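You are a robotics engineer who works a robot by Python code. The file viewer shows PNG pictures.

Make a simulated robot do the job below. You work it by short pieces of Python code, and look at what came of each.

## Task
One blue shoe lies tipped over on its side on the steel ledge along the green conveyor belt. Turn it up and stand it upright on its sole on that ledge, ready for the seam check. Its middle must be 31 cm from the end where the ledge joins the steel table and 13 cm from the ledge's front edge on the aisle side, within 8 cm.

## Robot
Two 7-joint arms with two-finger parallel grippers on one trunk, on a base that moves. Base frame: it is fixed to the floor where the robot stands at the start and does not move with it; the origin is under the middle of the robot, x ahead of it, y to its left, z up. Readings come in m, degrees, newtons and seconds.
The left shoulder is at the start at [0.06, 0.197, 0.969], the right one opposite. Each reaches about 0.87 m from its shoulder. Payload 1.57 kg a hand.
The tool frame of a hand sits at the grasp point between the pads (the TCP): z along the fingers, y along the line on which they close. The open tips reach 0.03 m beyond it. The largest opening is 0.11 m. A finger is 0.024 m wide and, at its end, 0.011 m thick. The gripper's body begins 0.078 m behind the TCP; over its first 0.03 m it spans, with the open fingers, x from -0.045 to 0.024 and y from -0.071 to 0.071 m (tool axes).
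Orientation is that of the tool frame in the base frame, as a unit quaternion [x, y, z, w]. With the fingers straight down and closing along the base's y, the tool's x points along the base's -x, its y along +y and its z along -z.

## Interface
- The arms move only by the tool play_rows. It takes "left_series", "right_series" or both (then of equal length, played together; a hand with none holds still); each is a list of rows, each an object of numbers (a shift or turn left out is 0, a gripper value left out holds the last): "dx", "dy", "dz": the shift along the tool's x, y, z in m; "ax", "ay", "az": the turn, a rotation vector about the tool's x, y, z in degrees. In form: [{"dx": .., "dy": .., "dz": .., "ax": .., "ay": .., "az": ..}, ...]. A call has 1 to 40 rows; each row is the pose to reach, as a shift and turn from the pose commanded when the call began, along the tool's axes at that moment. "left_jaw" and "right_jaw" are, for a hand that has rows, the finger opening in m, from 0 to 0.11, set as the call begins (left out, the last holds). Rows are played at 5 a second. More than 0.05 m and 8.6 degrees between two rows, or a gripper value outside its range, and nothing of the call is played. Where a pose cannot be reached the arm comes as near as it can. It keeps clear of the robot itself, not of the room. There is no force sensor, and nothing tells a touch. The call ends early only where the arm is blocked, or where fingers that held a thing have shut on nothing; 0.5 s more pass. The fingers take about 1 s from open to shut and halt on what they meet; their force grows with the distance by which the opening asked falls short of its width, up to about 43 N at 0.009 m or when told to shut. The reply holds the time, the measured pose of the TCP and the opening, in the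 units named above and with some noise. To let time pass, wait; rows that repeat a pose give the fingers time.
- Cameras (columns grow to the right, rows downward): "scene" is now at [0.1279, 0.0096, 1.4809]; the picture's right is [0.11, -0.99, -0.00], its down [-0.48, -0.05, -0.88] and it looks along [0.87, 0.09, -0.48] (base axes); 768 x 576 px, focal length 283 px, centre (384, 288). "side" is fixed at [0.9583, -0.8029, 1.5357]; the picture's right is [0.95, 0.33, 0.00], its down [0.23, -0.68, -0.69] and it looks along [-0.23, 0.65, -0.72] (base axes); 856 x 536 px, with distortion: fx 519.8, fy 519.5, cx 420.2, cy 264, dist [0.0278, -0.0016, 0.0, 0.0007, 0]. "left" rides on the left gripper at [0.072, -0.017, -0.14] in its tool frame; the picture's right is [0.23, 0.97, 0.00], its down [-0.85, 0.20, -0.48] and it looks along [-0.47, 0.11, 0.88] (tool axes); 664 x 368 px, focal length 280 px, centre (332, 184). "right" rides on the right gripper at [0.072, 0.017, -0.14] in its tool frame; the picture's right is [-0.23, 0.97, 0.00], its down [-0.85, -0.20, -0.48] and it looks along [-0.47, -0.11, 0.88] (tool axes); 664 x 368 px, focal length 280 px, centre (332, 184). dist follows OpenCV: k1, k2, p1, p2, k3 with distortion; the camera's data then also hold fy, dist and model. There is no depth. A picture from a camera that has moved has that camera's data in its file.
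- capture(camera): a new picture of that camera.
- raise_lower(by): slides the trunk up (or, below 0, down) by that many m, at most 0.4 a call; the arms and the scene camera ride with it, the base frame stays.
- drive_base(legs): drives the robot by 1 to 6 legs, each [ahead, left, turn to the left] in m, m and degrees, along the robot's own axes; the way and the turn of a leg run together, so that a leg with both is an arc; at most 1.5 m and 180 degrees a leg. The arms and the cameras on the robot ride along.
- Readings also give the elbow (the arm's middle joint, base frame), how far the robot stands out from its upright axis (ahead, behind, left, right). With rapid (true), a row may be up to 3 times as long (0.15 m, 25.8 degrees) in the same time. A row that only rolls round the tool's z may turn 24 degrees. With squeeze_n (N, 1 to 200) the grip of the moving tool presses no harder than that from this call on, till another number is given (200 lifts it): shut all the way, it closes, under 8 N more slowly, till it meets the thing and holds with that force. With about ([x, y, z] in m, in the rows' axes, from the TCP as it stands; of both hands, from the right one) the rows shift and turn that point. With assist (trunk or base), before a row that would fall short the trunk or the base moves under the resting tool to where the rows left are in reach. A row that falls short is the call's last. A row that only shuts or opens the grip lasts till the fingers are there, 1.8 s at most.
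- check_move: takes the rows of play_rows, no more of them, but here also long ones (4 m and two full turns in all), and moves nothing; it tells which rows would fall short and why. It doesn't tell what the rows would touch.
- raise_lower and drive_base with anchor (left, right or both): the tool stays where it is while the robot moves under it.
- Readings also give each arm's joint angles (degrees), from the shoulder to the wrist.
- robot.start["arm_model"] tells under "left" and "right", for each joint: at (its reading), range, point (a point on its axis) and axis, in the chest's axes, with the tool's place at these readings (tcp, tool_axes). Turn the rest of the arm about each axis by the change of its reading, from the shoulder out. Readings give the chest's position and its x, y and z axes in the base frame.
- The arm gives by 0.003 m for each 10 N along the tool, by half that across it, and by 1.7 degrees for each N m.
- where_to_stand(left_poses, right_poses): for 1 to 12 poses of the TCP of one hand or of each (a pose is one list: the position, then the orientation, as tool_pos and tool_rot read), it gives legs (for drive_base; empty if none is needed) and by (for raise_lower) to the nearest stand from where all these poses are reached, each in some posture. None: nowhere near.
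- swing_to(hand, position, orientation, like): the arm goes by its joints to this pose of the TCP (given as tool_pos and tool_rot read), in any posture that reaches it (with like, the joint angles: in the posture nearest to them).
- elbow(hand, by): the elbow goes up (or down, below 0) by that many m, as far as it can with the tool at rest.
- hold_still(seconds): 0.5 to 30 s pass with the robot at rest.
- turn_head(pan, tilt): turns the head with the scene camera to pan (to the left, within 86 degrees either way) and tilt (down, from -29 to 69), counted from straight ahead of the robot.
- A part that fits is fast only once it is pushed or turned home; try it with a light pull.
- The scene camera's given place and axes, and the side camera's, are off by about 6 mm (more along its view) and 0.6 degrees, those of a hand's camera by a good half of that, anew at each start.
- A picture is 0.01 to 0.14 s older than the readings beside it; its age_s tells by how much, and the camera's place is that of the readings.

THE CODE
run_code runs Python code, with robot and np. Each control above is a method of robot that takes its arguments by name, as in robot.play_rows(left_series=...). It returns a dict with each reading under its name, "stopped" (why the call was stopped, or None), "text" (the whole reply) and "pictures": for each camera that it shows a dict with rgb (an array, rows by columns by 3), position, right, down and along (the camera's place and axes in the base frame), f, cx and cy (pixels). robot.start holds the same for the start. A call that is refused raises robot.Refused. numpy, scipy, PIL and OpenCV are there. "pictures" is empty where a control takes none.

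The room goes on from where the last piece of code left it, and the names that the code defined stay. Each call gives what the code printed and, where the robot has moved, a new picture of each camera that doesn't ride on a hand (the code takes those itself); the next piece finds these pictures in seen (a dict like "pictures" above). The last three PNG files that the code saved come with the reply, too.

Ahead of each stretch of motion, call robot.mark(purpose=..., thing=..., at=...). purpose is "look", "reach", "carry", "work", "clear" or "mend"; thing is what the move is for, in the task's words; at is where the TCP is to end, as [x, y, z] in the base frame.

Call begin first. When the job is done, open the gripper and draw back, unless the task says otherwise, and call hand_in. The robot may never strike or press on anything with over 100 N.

Request:
begin()

```text
The code runs in /workdir/runs/start0.
t: 0.0
left_tool_pos: [0.4443, 0.0724, 1.0829]
left_tool_rot: [0.001, 1.0, 0.0, 0.0]
left_width: 0.1099
left_joint angles: [-12.5, 11.6, 6.9, 73.7, -1.4, 94.8, 19.1]
left_elbow: [0.1528, 0.1716, 1.2684]
right_tool_pos: [0.3777, -0.2441, 1.0633]
right_tool_rot: [0.0, 1.0, 0.0, -0.001]
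right_width: 0.11
right_joint angles: [6.2, -4.8, -2.1, 96.5, -0.2, 88.3, -8.3]
right_elbow: [0.0689, -0.1977, 1.2814]
trunk travel left (down, up): [-0.464, 0.526]
robot x, y, heading: [0.0019, -0.0011, 0.1]
stands out: [0.491, 0.33, 0.297, 0.316]
chest position: [0.0016, 0.0001, 0.9671]
chest axes: [[1.0, 0.0, -0.0016], [0.0, 1.0, 0.0005], [0.0016, -0.0005, 1.0]]
head pan, tilt: [6.1, 28.5]
at 0 s; pictures: scene, side
```

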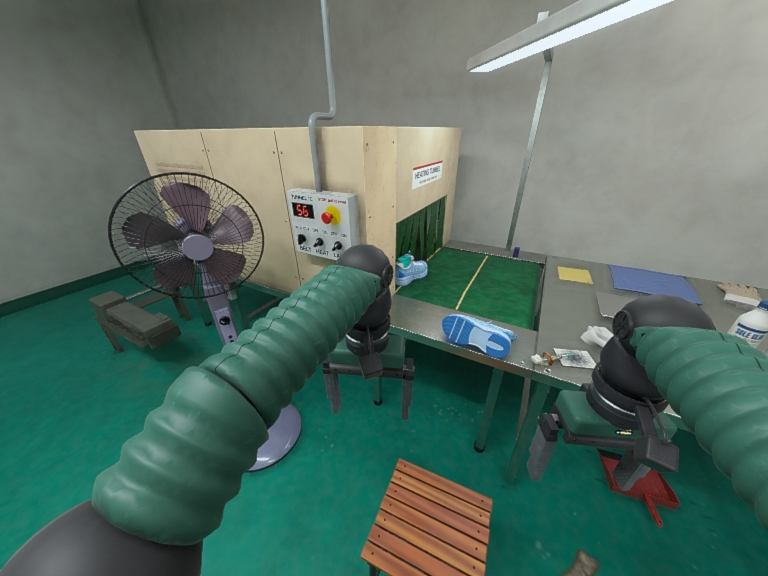

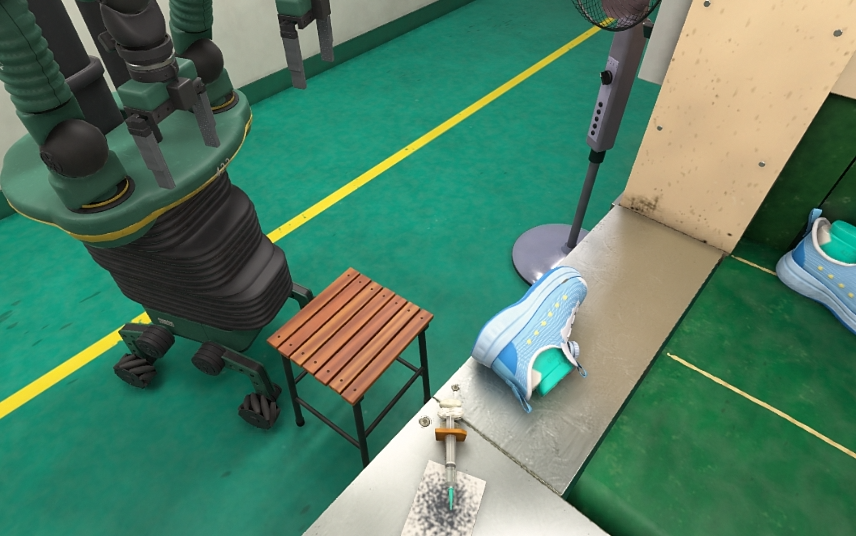

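```python
import cv2
from PIL import Image
print(robot.start.keys())
P=robot.start['pictures']
for k,v in P.items():
    print(k,{a:(b if a!='rgb' else b.shape) for a,b in v.items()})
print(robot.start['arm_model'])
def crop(p,x0,y0,x1,y1,s,name,grid=20):
    im=cv2.resize(np.asarray(p['rgb'])[y0:y1,x0:x1],None,fx=s,fy=s,interpolation=cv2.INTER_CUBIC).copy()
    if grid:
        for x in range((x0//grid+1)*grid,x1,grid):
            X=int((x-x0+.5)*s); cv2.line(im,(X,0),(X,8),(255,0,0),1); cv2.putText(im,str(x),(X-12,20),0,0.4,(255,0,0),1)
        for y in range((y0//grid+1)*grid,y1,grid):
            Y=int((y-y0+.5)*s); cv2.line(im,(0,Y),(8,Y),(255,0,0),1); cv2.putText(im,str(y),(10,Y+4),0,0.4,(255,0,0),1)
    Image.fromarray(im).save(name)
crop(P['scene'],380,240,620,400,5,'a.png')
crop(P['side'],400,180,760,536,3,'b.png')
crop(P['side'],455,250,615,425,6,'c.png')
```

```text
dict_keys(['stopped', 'text', 't', 'left_tool_pos', 'left_tool_rot', 'left_width', 'left_joint angles', 'left_elbow', 'right_tool_pos', 'right_tool_rot', 'right_width', 'right_joint angles', 'right_elbow', 'trunk travel left (down, up)', 'robot x, y, heading', 'stands out', 'chest position', 'chest axes', 'head pan, tilt', 'pictures', 'arm_model'])
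scene {'position': array([0.1279, 0.0096, 1.4809]), 'right': array([ 1.065e-01, -9.943e-01, -6.000e-04]), 'down': array([-0.4754, -0.0504, -0.8783]), 'along': array([ 0.8733,  0.0939, -0.4781]), 'f': 282.9, 'cx': 384.0, 'cy': 288.0, 'age_s': 0.088, 'rgb': (576, 768, 3)}
right {'position': array([ 0.3063, -0.2286,  1.2052]), 'right': array([ 2.283e-01,  9.736e-01, -2.000e-04]), 'down': array([ 0.8553, -0.2005,  0.4777]), 'along': array([ 0.4651, -0.1092, -0.8785]), 'f': 280.2, 'cx': 332.0, 'cy': 184.0, 'age_s': 0.094, 'rgb': (368, 664, 3)}
left {'position': array([0.3724, 0.0557, 1.2251]), 'right': array([-0.2265,  0.974 , -0.001 ]), 'down': array([0.8554, 0.1994, 0.478 ]), 'along': array([ 0.4658,  0.1074, -0.8784]), 'f': 280.2, 'cx': 332.0, 'cy': 184.0, 'age_s': 0.105, 'rgb': (368, 664, 3)}
side {'position': array([ 0.9583, -0.8029,  1.5357]), 'right': array([0.9457, 0.3251, 0.    ]), 'down': array([ 0.2345, -0.6822, -0.6925]), 'along': array([-0.2251,  0.6549, -0.7214]), 'f': 519.8, 'cx': 420.2, 'cy': 264.0, 'fy': 519.5, 'dist': array([ 0.0278, -0.0016,  0.    ,  0.0007,  0.    ]), 'model': 'radial', 'age_s': 0.097, 'rgb': (536, 856, 3)}
{'left': {'at': [-12.48, 11.6, 6.86, 73.66, -1.39, 94.78, 19.08], 'range': [[-129.0, 129.0], [-18.0, 155.0], [-147.0, 147.0], [2.0, 147.0], [-164.0, 164.0], [-115.0, 115.0], [-172.0, 172.0]], 'point': [[0.0586, 0.1976, -0.099], [0.0585, 0.1977, 0.001], [0.0766, 0.1936, 0.0923], [0.1518, 0.1727, 0.2983], [0.2424, 0.1422, 0.3421], [0.4405, 0.0737, 0.3601], [0.4407, 0.0737, 0.2901]], 'axis': [[-0.0016, 0.0005, 1.0], [0.2161, 0.9764, -0.0001], [-0.1948, 0.043, -0.9799], [0.3288, 0.9441, -0.024], [-0.9416, 0.3258, -0.0856], [0.327, 0.945, 0.0003], [-0.0021, 0.0005, 1.0]], 'slides': [False, False, False, False, False, False, False], 'tcp': [0.441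, 0.0736, 0.1171], 'tool_axes': [[-1.0, 0.0, -0.0021], [0.0, 1.0, -0.0005], [0.0021, -0.0005, -1.0]]}, 'right': {'at': [6.17, -4.8, -2.1, 96.49, -0.21, 88.27, -8.26], 'range': [[-129.0, 129.0], [-18.0, 155.0], [-147.0, 147.0], [2.0, 147.0], [-164.0, 164.0], [-115.0, 115.0], [-172.0, 172.0]], 'point': [[0.0586, -0.1968, -0.0988], [0.0585, -0.1967, 0.0012], [0.0506, -0.1958, 0.094], [0.0672, -0.1989, 0.3137], [0.1661, -0.2133, 0.3464], [0.3742, -0.2435, 0.3405], [0.3743, -0.2436, 0.2705]], 'axis': [[0.0016, -0.0005, -1.0], [0.1074, 0.9942, -0.0003], [-0.0847, 0.0095, 0.9964], [0.1436, 0.9896, 0.0028], [0.9893, -0.1435, -0.0279], [0.1435, 0.9897, -0.0008], [0.0021, -0.0011, -1.0]], 'slides': [False, False, False, False, False, False, False], 'tcp': [0.3747, -0.2438, 0.0975], 'tool_axes': [[-1.0, -0.0001, -0.0021], [-0.0001, 1.0, -0.0011], [0.0021, -0.0011, -1.0]]}}
at 0 s; pictures: a.png, b.png, c.png
```

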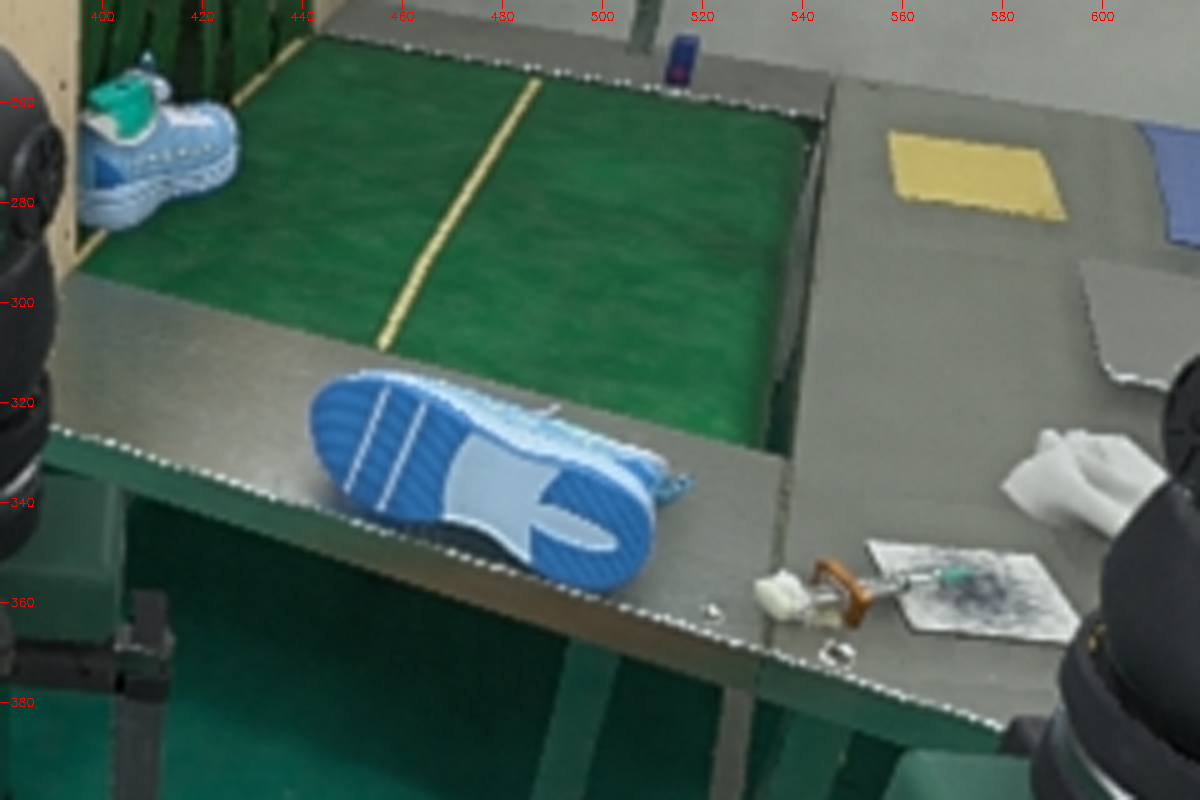

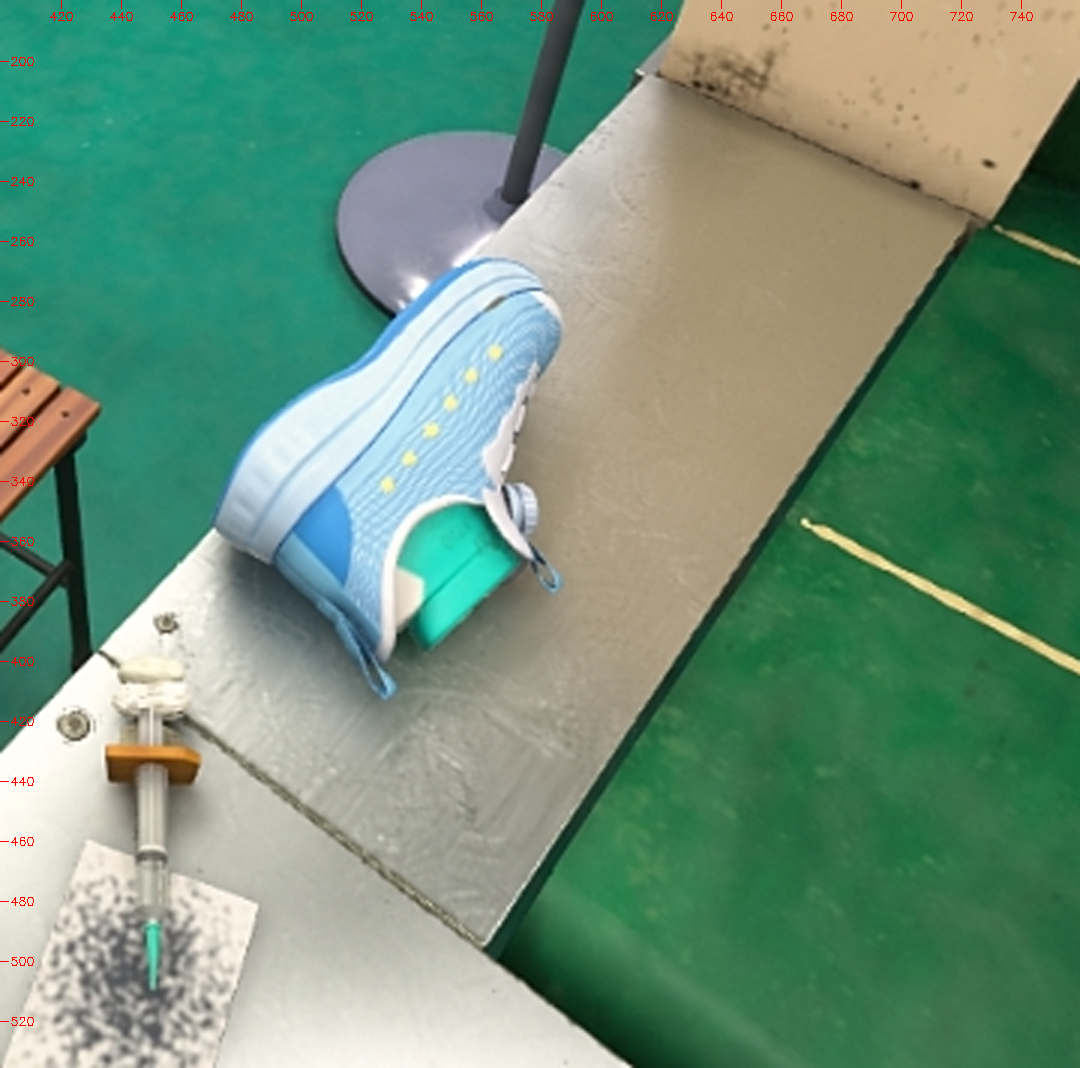

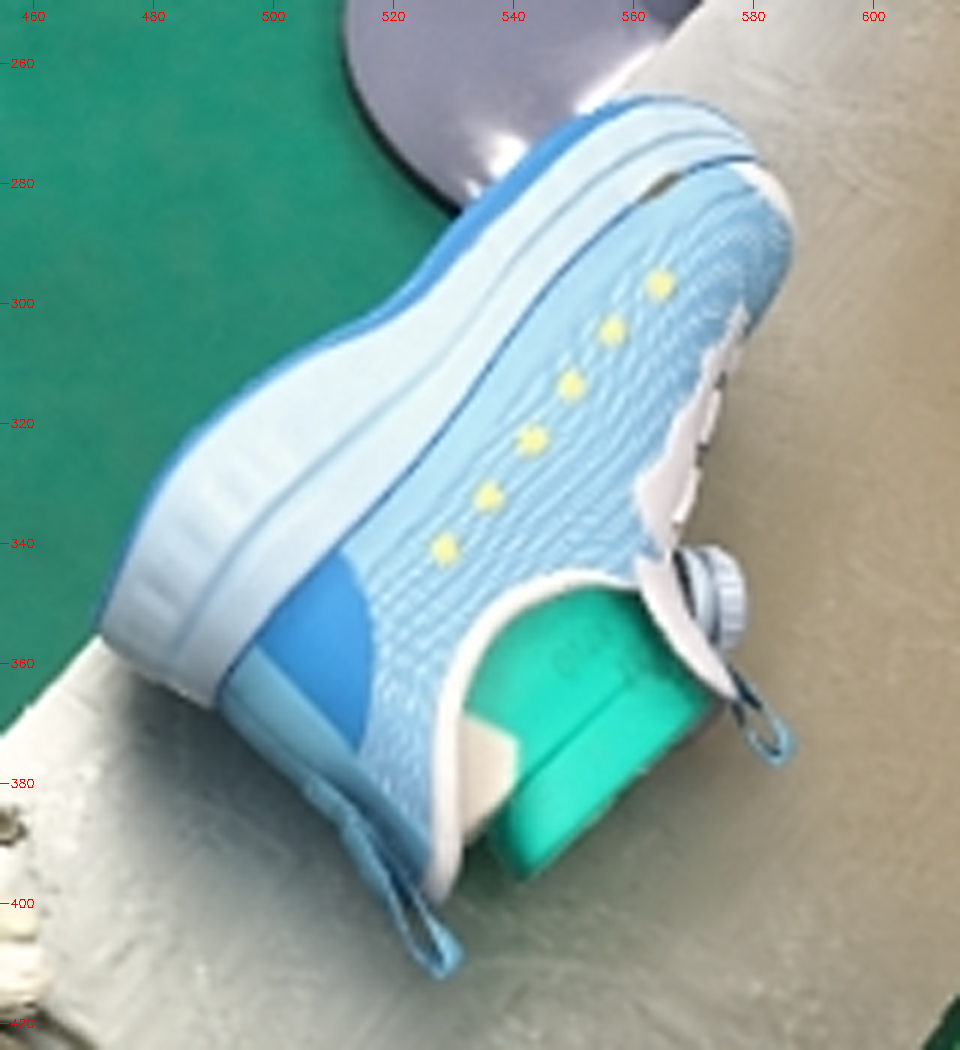

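```python
from scipy.spatial.transform import Rotation as Rot
np.set_printoptions(precision=4,suppress=True)
def ray(p,u,v):
    if 'dist' in p:
        K=np.array([[p['f'],0,p['cx']],[0,p['fy'],p['cy']],[0,0,1]])
        x,y=cv2.undistortPoints(np.array([[[u,v]]],float),K,np.array(p['dist']))[0,0]
    else:
        x=(u-p['cx'])/p['f'];y=(v-p['cy'])/p['f']
    d=x*np.array(p['right'])+y*np.array(p['down'])+np.array(p['along'])
    return np.array(p['position']),d/np.linalg.norm(d)
def proj(p,X):
    X=np.atleast_2d(X)-np.array(p['position'])
    c=np.c_[X@p['right'],X@p['down'],X@p['along']]
    if 'dist' in p:
        K=np.array([[p['f'],0,p['cx']],[0,p['fy'],p['cy']],[0,0,1]])
        return cv2.projectPoints(c,np.zeros(3),np.zeros(3),K,np.array(p['dist']))[0][:,0]
    return np.c_[p['f']*c[:,0]/c[:,2]+p['cx'],p['f']*c[:,1]/c[:,2]+p['cy']]
def tri(*obs):
    A=np.zeros((3,3));b=np.zeros(3);R=[]
    for p,u,v in obs:
        o,d=ray(p,u,v);M=np.eye(3)-np.outer(d,d);A+=M;b+=M@o;R.append((o,M))
    X=np.linalg.solve(A,b)
    return X,[round(float(np.linalg.norm(M@(X-o))),4) for o,M in R]
def onz(p,u,v,z):
    o,d=ray(p,u,v);return o+d*(z-o[2])/d[2]
S=P['scene'];D=P['side']
pts={'joint front':((532.5,369.5),(433,397)),'joint back':((537,331),(561.5,495)),'screw1':((521.8,361.5),(454.8,387)),'screw2':((547,370),(424,421)),
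'tunnel back':((394,293),(724,253)),'line end':((456,309),(668,354)),'heel loop':((517,335.5),(529,410)),'syr tip':((573.5,354),(451,509)),
'paper1':((552.5,347.3),(429,460)),'paper2':((586,350),(401,535)),
'stool1':((399.5,459),(351,267)),'stool2':((492,499),(433,316)),'stool3':((361,553),(267,340))}
for k,(a,b) in pts.items():
    print(k,*tri((S,*a),(D,*b)))
Image.fromarray(P['right']['rgb']).save('a.png');Image.fromarray(P['left']['rgb']).save('b.png')
```

```text
joint front [ 0.8482 -0.4011  0.809 ] [0.0078, 0.0078]
joint back [ 1.0569 -0.4862  0.8129] [0.0071, 0.0071]
screw1 [ 0.8761 -0.3754  0.814 ] [0.0083, 0.0083]
screw2 [ 0.8482 -0.4451  0.8118] [0.0076, 0.0076]
tunnel back [1.2878 0.0833 0.814 ] [0.0077, 0.0077]
line end [ 1.191  -0.1953  0.8064] [0.007, 0.007]
heel loop [ 0.9918 -0.3885  0.8337] [0.0072, 0.0072]
syr tip [ 0.9226 -0.5559  0.8238] [0.0075, 0.0075]
paper1 [ 0.8938 -0.4933  0.8506] [0.0331, 0.0331]
paper2 [ 0.8911 -0.5956  0.8549] [0.0316, 0.0316]
stool1 [ 0.5626 -0.0227  0.6695] [0.053, 0.053]
stool2 [ 0.6639 -0.1854  0.6045] [0.1131, 0.1131]
stool3 [ 0.3817 -0.0296  0.4359] [0.1596, 0.1596]
at 0 s; pictures: a.png, b.png
```

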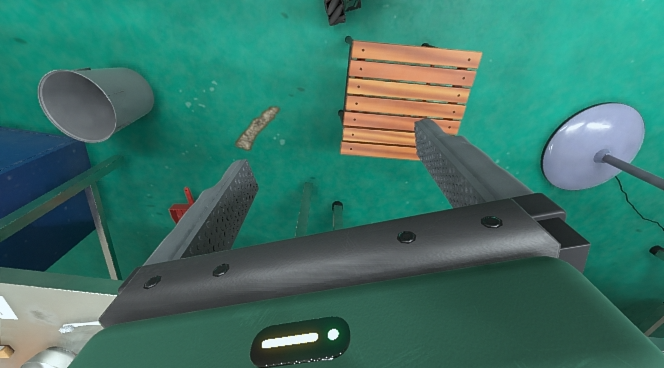

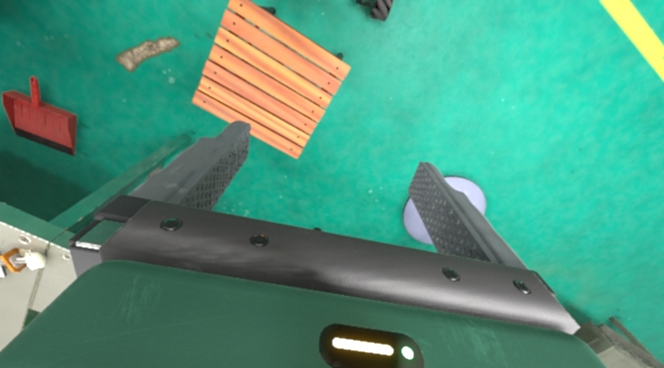

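```python
R_=P['right'];L_=P['left']
pts={'stoolFL':((399.5,459),(433,316),None,(298,158)),'stoolFR':((492,499),(353,404),(340,154),(192,99)),'stoolNL':((361,553),(351,267),(483,52),(351,67)),'stoolNR':(None,(267,340),(352,41),None)}
for k,o in pts.items():
    print(k,*tri(*[(c,*a) for c,a in zip((S,D,R_,L_),o) if a]))
for k,a in {'wheel front right':(262,428),'wheel rear right':(135,388)}.items(): print(k,onz(D,*a,0))
print('fan',onz(D,552,255,0.02),onz(R_,593,146,0.02))
crop(D,250,250,450,480,4,'a.png');crop(S,340,380,540,576,5,'b.png');crop(L_,0,180,140,330,6,'c.png')
```

```text
stoolFL [0.7201 0.0213 0.4531] [0.0095, 0.0107, 0.0099]
stoolFR [ 0.6209 -0.2818  0.449 ] [0.0147, 0.007, 0.0066, 0.0065]
stoolNL [0.4407 0.1122 0.4589] [0.0161, 0.0108, 0.01, 0.0078]
stoolNR [ 0.3351 -0.1881  0.4399] [0.0028, 0.0028]
wheel front right [ 0.242  -0.2435 -0.    ]
wheel rear right [-0.2286 -0.2537  0.    ]
fan [0.9798 0.7972 0.02  ] [1.012  0.8076 0.02  ]
at 0 s; pictures: a.png, b.png, c.png
```

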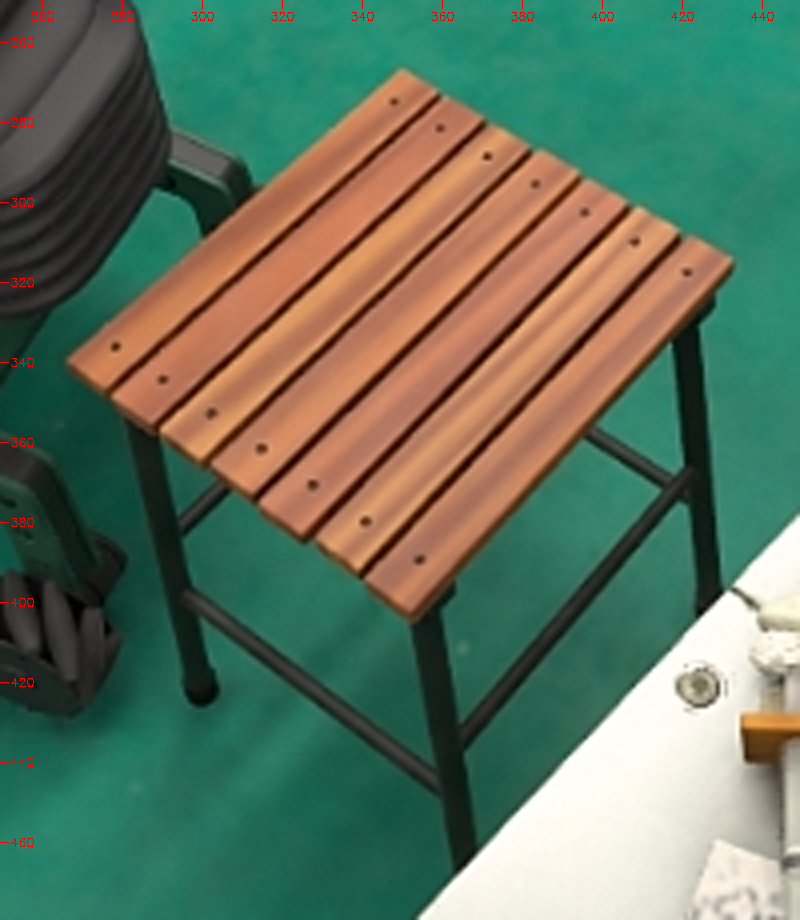

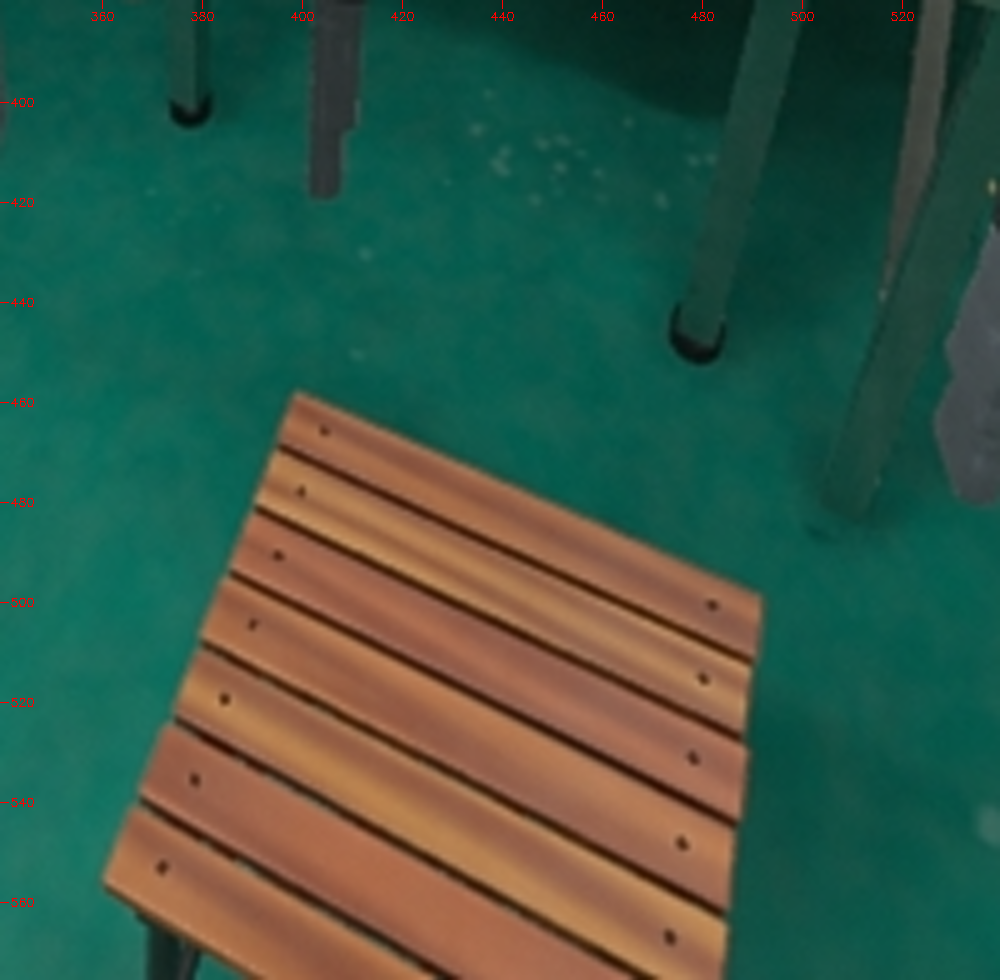

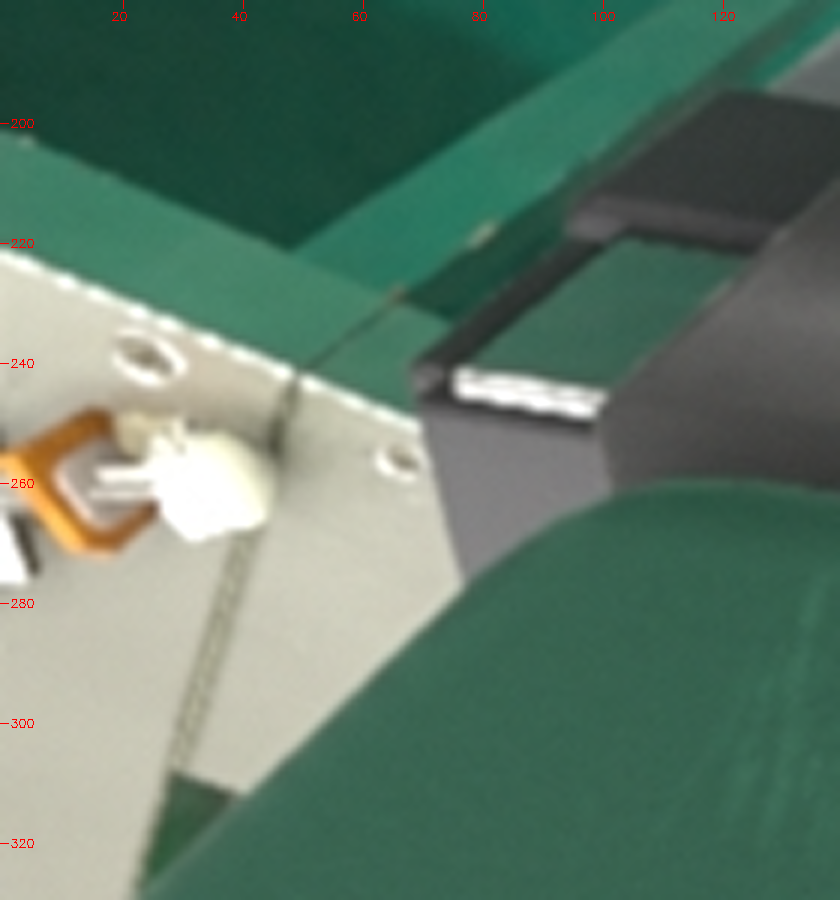

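```python
crop(R_,325,25,495,175,6,'a.png');crop(L_,180,0,360,170,6,'b.png');crop(D,100,0,360,200,4,'c.png')
```

```text
at 0 s; pictures: a.png, b.png, c.png
```

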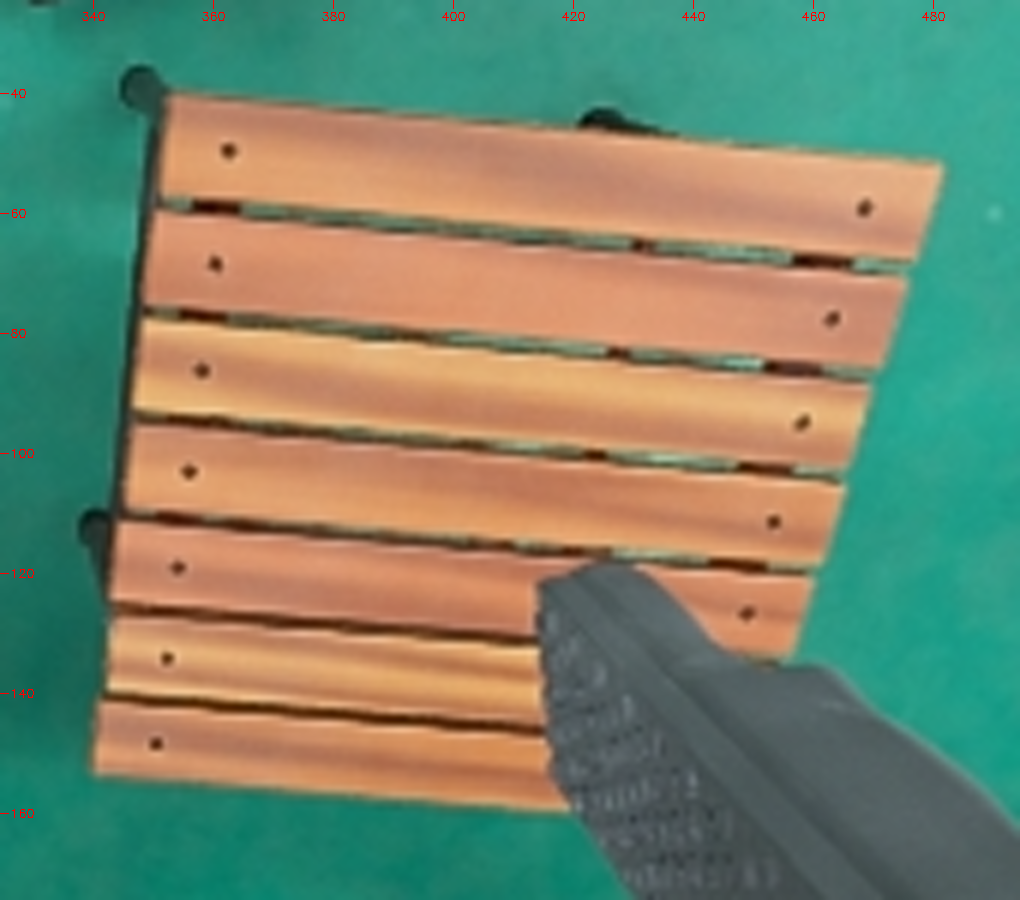

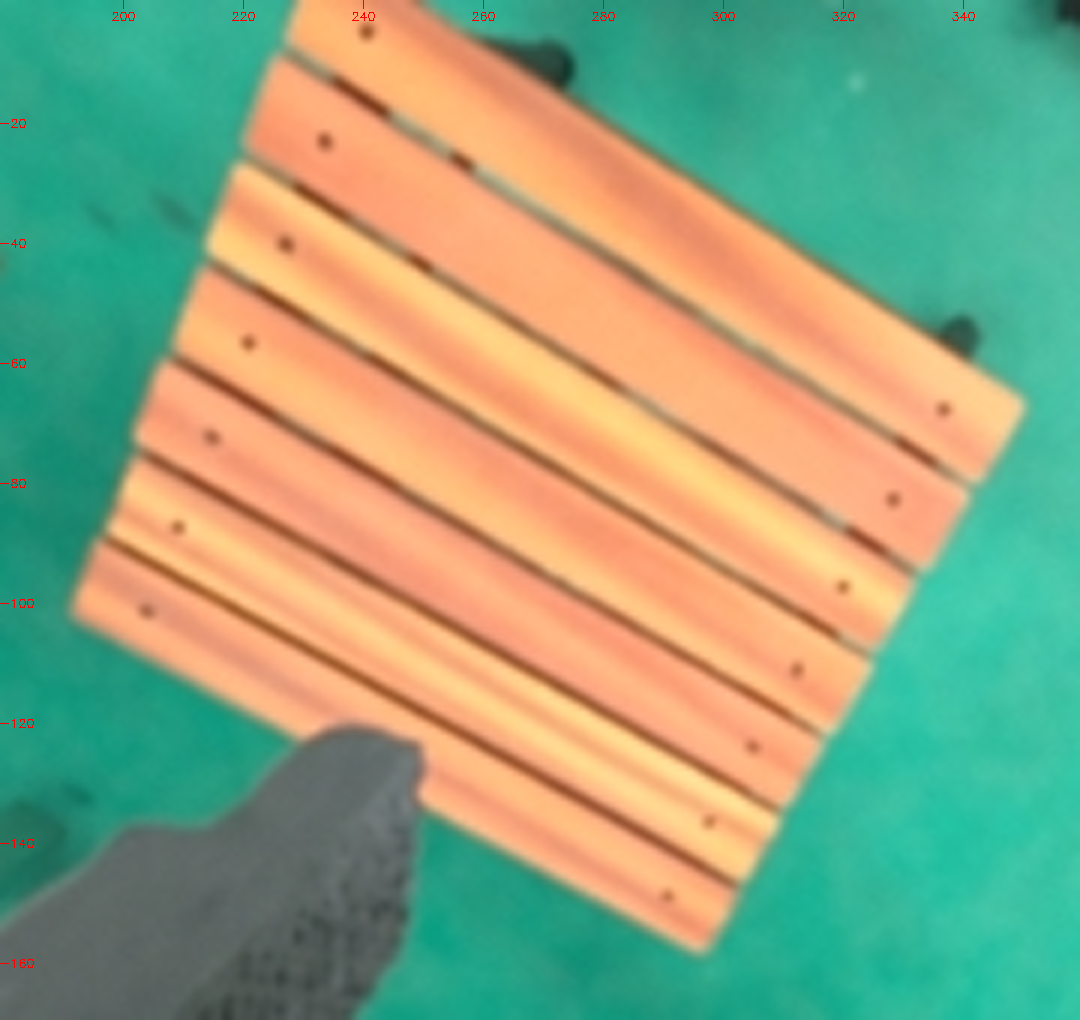

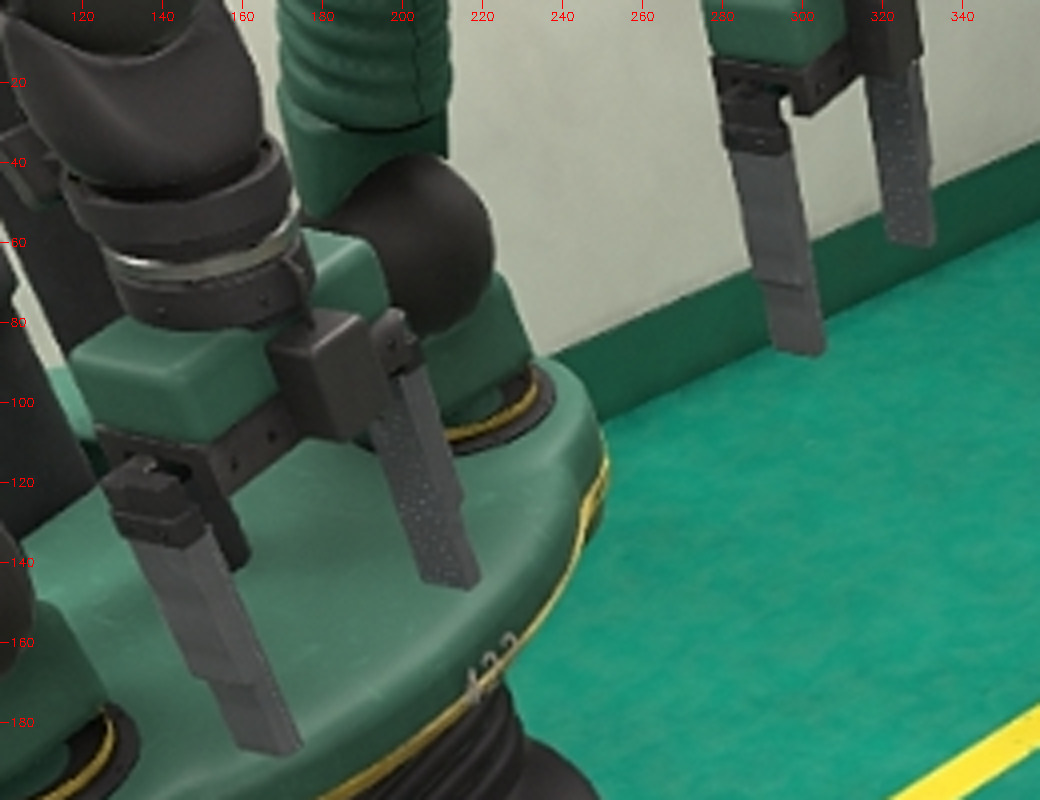

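```python
from scipy.optimize import least_squares
def cp(x0,y0,s): return lambda X,Y:(x0+(X+.5)/s-.5,y0+(Y+.5)/s-.5)
dS=cp(250,250,4);sS=cp(340,380,5);rS=cp(325,25,6);lS=cp(180,0,6);lJ=cp(0,180,6);sJ=cp(380,240,5);dJ=cp(400,180,3);dF=cp(100,0,4);dC=cp(455,250,6)
obs={
'nr':{'D':dS(115,346),'R':rS(229,150),'L':lS(367,32)},
'nl':{'D':dS(394,101),'S':sS(162,867),'R':rS(865,208),'L':lS(944,410)},
'fr':{'D':dS(419,559),'S':sS(712,605),'R':rS(156,743),'L':lS(147,611)},
'fl':{'D':dS(687,272),'S':sS(324,430),'L':lS(668,896)},
'3r':{'D':dS(211,413),'S':sS(670,937),'R':rS(202,370),'L':lS(286,244)},
'5l':{'D':dS(585,212),'S':sS(278,555),'R':rS(747,613),'L':lS(753,747)},
'jf':{'D':dJ(99,651),'S':sJ(766,650),'L':lJ(299,374)},
'jb':{'D':dJ(485,945),'S':sJ(785,457),'L':lJ(170,770)},
's1':{'D':dJ(165,622),'S':sJ(711,611),'L':lJ(400,461)},
's2':{'D':dJ(74,724),'S':sJ(837,654),'L':lJ(148,358)},
'le':{'D':dJ(803,522),'S':sJ(382,349)},
'sy':{'D':dJ(153,988),'S':sJ(972,571)},
}
st=robot.start
known=[]
for h,a,b in (('right',dF(270,749),dF(450,583)),('left',dF(800,353),dF(911,244))):
    p=np.array(st[h+'_tool_pos'])
    known+= [('D',p+[0,-0.058,-0.03],a),('D',p+[0,0.058,-0.03],b)]
known.append(('S',np.array(st['left_tool_pos'])+[-0.012,-0.058,-0.03],sS(325,198)))
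cams={'S':S,'D':D,'R':R_,'L':L_}
def adj(p,x):
    q=dict(p);r=Rot.from_rotvec(np.radians(x[3:6]))
    q['position']=p['position']+x[:3]
    for k in('right','down','along'):q[k]=r.apply(np.array(p[k]))
    return q
names=list(obs)
X0=np.array([tri(*[(cams[c],*uv) for c,uv in obs[n].items()])[0] for n in names])
def res(x):
    cs={c:adj(cams[c],x[6*i:6*i+6]) for i,c in enumerate(cams)}
    X=x[24:].reshape(-1,3);r=[]
    for i,c in enumerate(cams):
        k=1 if c in 'SD' else .6
        r+=list(x[6*i:6*i+3]/(.005*k))+list(x[6*i+3:6*i+6]/(.45*k))
    for n,Xn in zip(names,X):
        for c,uv in obs[n].items(): r+=list((proj(cs[c],Xn)[0]-uv)/.5)
    for c,Xn,uv in known: r+=list((proj(cs[c],Xn)[0]-uv)/(1.5 if c=='D' else 4))
    z=X[:6,2];r+=list((z-z.mean())/.001)
    z=X[6:10,2];r+=list((z-z.mean())/.002)
    return np.array(r)
sol=least_squares(res,np.r_[np.zeros(24),X0.ravel()])
print(sol.cost,sol.x[:24].reshape(4,6))
C={c:adj(cams[c],sol.x[6*i:6*i+6]) for i,c in enumerate(cams)}
corr={c:sol.x[6*i:6*i+6] for i,c in enumerate(cams)}
XX=dict(zip(names,sol.x[24:].reshape(-1,3)));print(XX)
for c,Xn,uv in known: print(proj(C[c],Xn)[0]-uv)
zl=np.mean([XX[k][2] for k in('jf','jb','s1','s2')]);print(zl)
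for nm,uv in {'front tunnel':dJ(640,80),'front mid':dJ(500,228),'front2':dJ(210,533),'jf':dJ(99,651),'tablefront':(303,535),'jb':dJ(485,945),'back tunnel':dJ(972,220)}.items(): print(nm,onz(C['D'],*uv,zl))
```

```text
9.79362628682156 [[-0.0084  0.0029  0.0013  0.1738  0.386  -0.1349]
 [ 0.0004  0.0065 -0.0013  0.0828  0.1312 -0.4311]
 [ 0.0017 -0.0003  0.0011 -0.0021 -0.2305 -0.0654]
 [ 0.0002 -0.0011 -0.0002 -0.0143  0.2294  0.1017]]
{'nr': array([ 0.3652, -0.1653,  0.4544]), 'nl': array([0.4464, 0.0847, 0.4546]), 'fr': array([ 0.6093, -0.2447,  0.4543]), 'fl': array([0.6912, 0.0053, 0.4546]), '3r': array([ 0.4464, -0.1917,  0.4543]), '5l': array([0.6092, 0.032 , 0.4544]), 'jf': array([ 0.8433, -0.3955,  0.8024]), 'jb': array([ 1.0536, -0.4824,  0.8058]), 's1': array([ 0.872 , -0.3693,  0.8047]), 's2': array([ 0.8442, -0.4391,  0.8038]), 'le': array([ 1.1907, -0.1903,  0.7973]), 'sy': array([ 0.9175, -0.552 ,  0.817 ])}
[ 0.9538 -1.2382]
[-0.5879  0.6153]
[ 0.3263 -0.6152]
[-0.8963  0.5133]
[-1.3989  1.4361]
0.8041532103124661
front tunnel [1.0755 0.1682 0.8042]
front mid [ 1.0002 -0.0163  0.8042]
front2 [ 0.8801 -0.3076  0.8042]
jf [ 0.8438 -0.3965  0.8042]
tablefront [ 0.7446 -0.6385  0.8042]
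jb [ 1.0539 -0.4816  0.8042]
back tunnel [1.2908 0.0882 0.8042]
at 0 s; pictures: none, as the robot has not moved
```

```python
J=np.array([0.8438,-0.3965,zl]);U=np.array([0.3796,0.9251,0]);U/=np.linalg.norm(U);V=np.array([U[1],-U[0],0]);Z=np.array([0,0,1.])
LF=np.c_[V,U,Z]  # ledge coords (v into belt,u along,z)
toL=lambda X:(np.asarray(X)-J)@LF
frL=lambda x:J+np.asarray(x)@LF.T
for c in C: print(c,toL(C[c]['position']))
ims=[robot.capture(camera='scene')['pictures']['scene'] for i in range(6)]
S2=dict(ims[0]);S2['rgb']=np.mean([i['rgb'] for i in ims],0).astype(np.uint8);print([i['position'] for i in ims])
crop(S2,435,305,525,365,12,'a.png',10)
print('heel loop',toL(tri((C['S'],517,335.5),(C['D'],529,410))[0]))
print('lace',toL(tri((C['S'],*sJ(558,406)),(C['D'],*dC(637,487)))[0]),tri((C['S'],*sJ(558,406)),(C['D'],*dC(637,487)))[1])
for n in('nr','nl','fr','fl'):print(n,toL(XX[n]))
print('robot',toL([0,0,0]),'fan',toL([1.0,.8,0]))
```

```text
S [-0.8254  0.1035  0.6781]
D [ 0.2581 -0.3263  0.7303]
R [-0.5593 -0.0483  0.4021]
L [-0.6071  0.2384  0.4208]
[array([0.1279, 0.0096, 1.4809]), array([0.1279, 0.0096, 1.4809]), array([0.1279, 0.0096, 1.4809]), array([0.1279, 0.0096, 1.4809]), array([0.1279, 0.0096, 1.4809]), array([0.1279, 0.0096, 1.4809])]
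heel loop [0.1298 0.067  0.0217]
lace [0.1031 0.1693 0.0795] [0.0094, 0.0094]
nr [-0.5306  0.0322 -0.3497]
nl [-0.5504  0.2943 -0.3496]
fr [-0.2746  0.0514 -0.3498]
fl [-0.2937  0.3138 -0.3496]
robot [-0.9312  0.0465 -0.8042] fan [-0.3097  1.1662 -0.8042]
at 0 s; pictures: a.png
```

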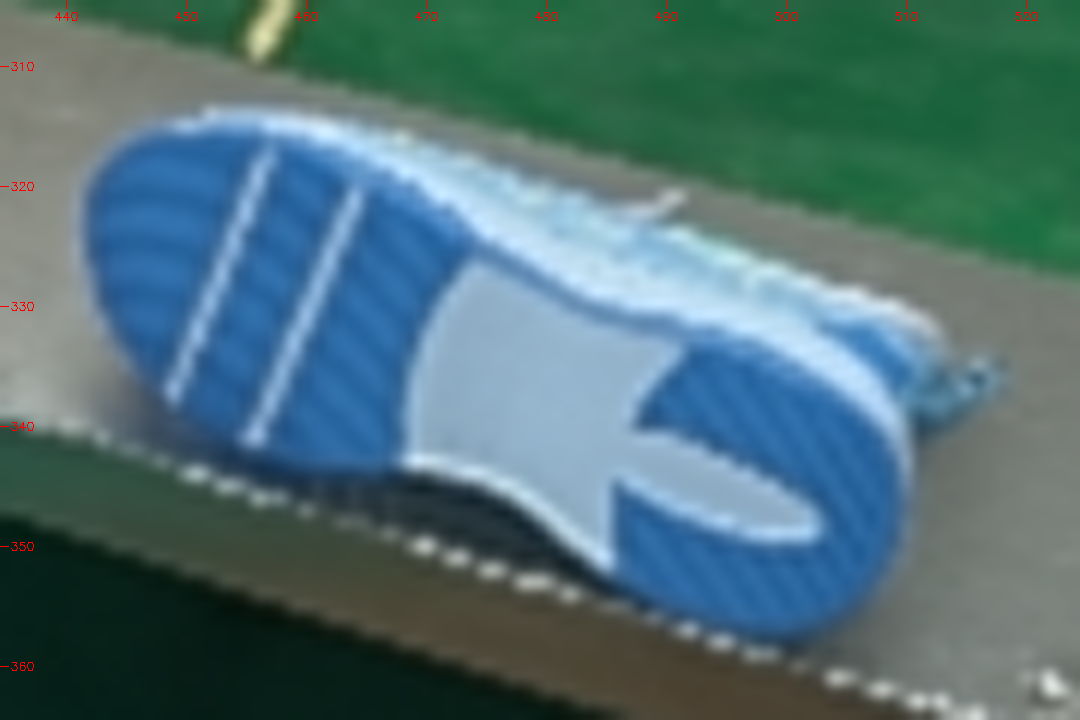

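```python
sC=cp(435,305,12)
def dens(pl,n=30):
    pl=np.array(pl,float);return np.vstack([np.linspace(a,b,n,endpoint=False) for a,b in zip(pl[:-1],pl[1:])])
rimS=[(130,150),(170,130),(230,128),(290,133),(350,155),(420,190),(470,230),(520,262),(580,295),(650,315),(730,332),(790,355),(850,392),(885,440),(905,490)]
rimD=[(104,630),(130,560),(160,495),(200,440),(250,395),(300,365),(360,337),(410,305),(450,260),(500,208),(550,160),(600,120),(650,100)]
rs=[sC(*p) for p in dens(rimS)]
for p in rimD:
    e=[(tri((C['S'],*q),(C['D'],*dC(*p))),q) for q in rs]
    b=min(e,key=lambda t:t[0][1][0]);print(p,toL(b[0][0]),b[0][1])
print('collar')
colS=[sC(*p) for p in dens([(660,225),(720,245),(780,268),(830,288),(900,305),(940,335),(945,370)])]
for p in [(637,585),(570,577),(510,600),(465,660),(445,740),(447,820)]:
    e=[(tri((C['S'],*q),(C['D'],*dC(*p))),q) for q in colS]
    b=min(e,key=lambda t:t[0][1][0]);print(p,toL(b[0][0]),b[0][1])
print('low rim')
for p in [(230,450),(300,475),(350,476),(680,612),(760,638),(810,632)]: print(toL(onz(C['S'],*sC(*p),zl+.002)))
for nm,p,z in [('last back',(525,880),.03),('last front',(720,700),.03),('tongue loop',(785,755),.02),('knob',(745,595),.045),('toe',(790,225),.06),('lace',(720,400),.05),('heel bottom',(104,635),.05)]:
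    print(nm,toL(onz(C['D'],*dC(*p),zl+z)))
crop(D,760,190,856,340,6,'a.png',10);crop(S2,390,245,435,292,16,'b.png',10)
```

```text
(104, 630) [0.018  0.0792 0.0498] [0.0052, 0.0052]
(130, 560) [0.0138 0.0876 0.0628] [0.0, 0.0]
(160, 495) [0.0134 0.0992 0.0786] [0.0001, 0.0001]
(200, 440) [0.0139 0.1148 0.0869] [0.0001, 0.0001]
(250, 395) [0.016  0.1336 0.0892] [0.0, 0.0]
(300, 365) [0.019  0.1527 0.0861] [0.0, 0.0]
(360, 337) [0.0242 0.1742 0.0821] [0.0001, 0.0001]
(410, 305) [0.0286 0.1914 0.0833] [0.0001, 0.0001]
(450, 260) [0.0299 0.2075 0.0885] [0.0, 0.0]
(500, 208) [0.0327 0.2257 0.0962] [0.0001, 0.0001]
(550, 160) [0.0351 0.2466 0.1002] [0.0002, 0.0002]
(600, 120) [0.0378 0.268  0.1008] [0.0001, 0.0001]
(650, 100) [0.0416 0.2913 0.0927] [0.0, 0.0]
collar
(637, 585) [0.1144 0.1689 0.0547] [0.003, 0.003]
(570, 577) [0.1019 0.1592 0.0604] [0.0, 0.0]
(510, 600) [0.0947 0.141  0.0633] [0.0001, 0.0001]
(465, 660) [0.0951 0.1201 0.0601] [0.0001, 0.0001]
(445, 740) [0.1027 0.1003 0.0547] [0.0001, 0.0001]
(447, 820) [0.113  0.0877 0.0438] [0.0001, 0.0001]
low rim
[0.0092 0.2658 0.002 ]
[0.0077 0.2439 0.002 ]
[0.0144 0.2304 0.002 ]
[-0.0004  0.1318  0.002 ]
[-0.0008  0.1098  0.002 ]
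[0.0084 0.0977 0.002 ]
last back [0.1339 0.0944 0.03  ]
last front [0.1445 0.173  0.03  ]
tongue loop [0.1639 0.1762 0.02  ]
knob [0.1358 0.1953 0.045 ]
toe [0.0857 0.3056 0.06  ]
lace [0.0998 0.2447 0.05  ]
heel bottom [0.0181 0.0722 0.05  ]
at 0 s; pictures: a.png, b.png
```

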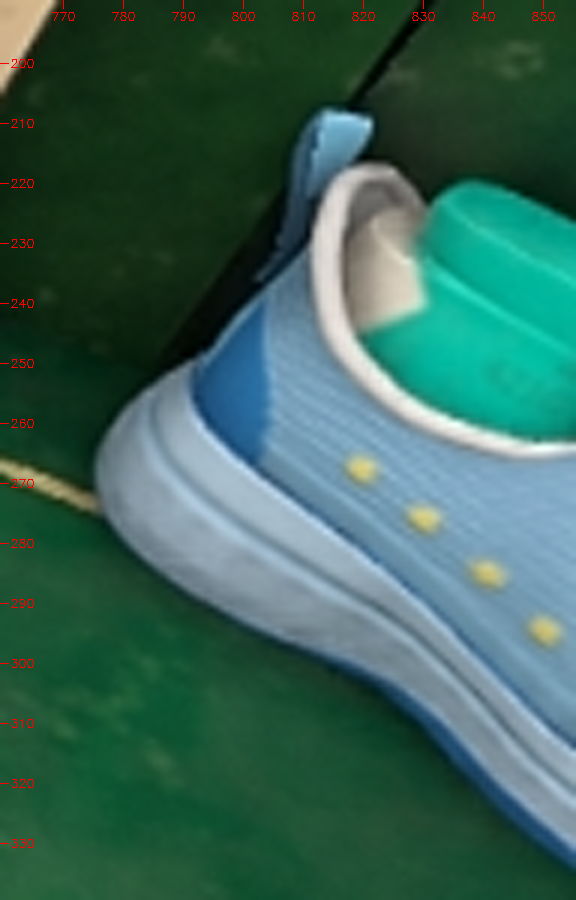

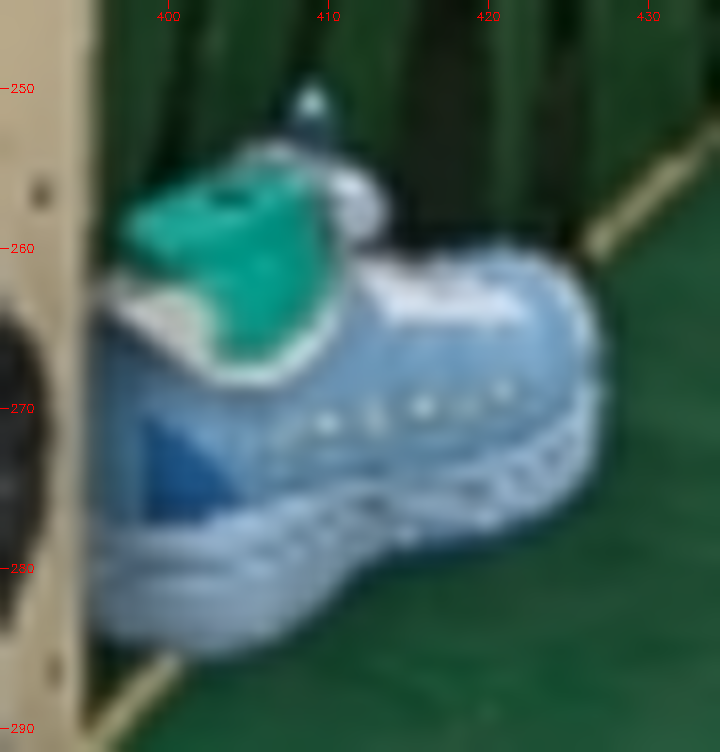

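```python
def ortho(p,rgb,o,ex,ey,xr,yr,s,step):
    xs=np.arange(xr[0],xr[1],1/s);ys=np.arange(yr[1],yr[0],-1/s)
    gx,gy=np.meshgrid(xs,ys);X=o+gx.reshape(-1,1)*ex+gy.reshape(-1,1)*ey
    uv=proj(p,X);uv[((X-p['position'])@p['along'])<0.02]=-10
    uv=uv.reshape(*gx.shape,2).astype(np.float32)
    im=cv2.remap(np.asarray(rgb),uv[...,0],uv[...,1],cv2.INTER_CUBIC);ov=im.copy()
    for x in np.arange(np.ceil(xr[0]/step)*step,xr[1],step):
        X_=int(round((x-xr[0])*s));cv2.line(ov,(X_,0),(X_,9999),(255,0,0),1);cv2.putText(im,'%.2f'%x,(X_,12),0,.4,(255,0,0));cv2.putText(ov,'%.2f'%x,(X_,12),0,.4,(255,0,0))
    for y in np.arange(np.ceil(yr[0]/step)*step,yr[1],step):
        Y_=int(round((yr[1]-y)*s));cv2.line(ov,(0,Y_),(9999,Y_),(255,0,0),1);cv2.putText(im,'%.2f'%y,(0,Y_),0,.4,(255,0,0));cv2.putText(ov,'%.2f'%y,(0,Y_),0,.4,(255,0,0))
    return cv2.addWeighted(im,.75,ov,.25,0)
a=[ortho(C[c],cams[c]['rgb'],J*[1,1,0],-U,V,(-0.8,1.4),(-1.5,0.4),300,.2) for c in 'RSLD']
Image.fromarray(np.vstack([np.hstack(a[:2]),np.hstack(a[2:])])).save('a.png')
def shoeframe(yaw,roll,pitch=0):
    # columns: a (to toe), n (up from sole), w (side that is up now); ledge coords
    R0=np.c_[[0,1,0],[1,0,0],[0,0,1]].astype(float)
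    return (Rot.from_euler('z',-yaw,degrees=True)*Rot.from_euler('x',pitch,degrees=True)*Rot.from_euler('y',roll,degrees=True)).as_matrix()@R0
SF=shoeframe(7,11,1.5);so=np.array([0.002,0.075,0.044]);print(SF)
Image.fromarray(ortho(C['D'],D['rgb'],frL(so),LF@SF[:,0],LF@SF[:,1],(-.03,.29),(-.03,.18),3500,.02)).save('b.png')
```

```text
[[ 0.1218  0.9749  0.1863]
 [ 0.9922 -0.1147 -0.0488]
 [ 0.0262 -0.1907  0.9813]]
at 0 s; pictures: a.png, b.png
```

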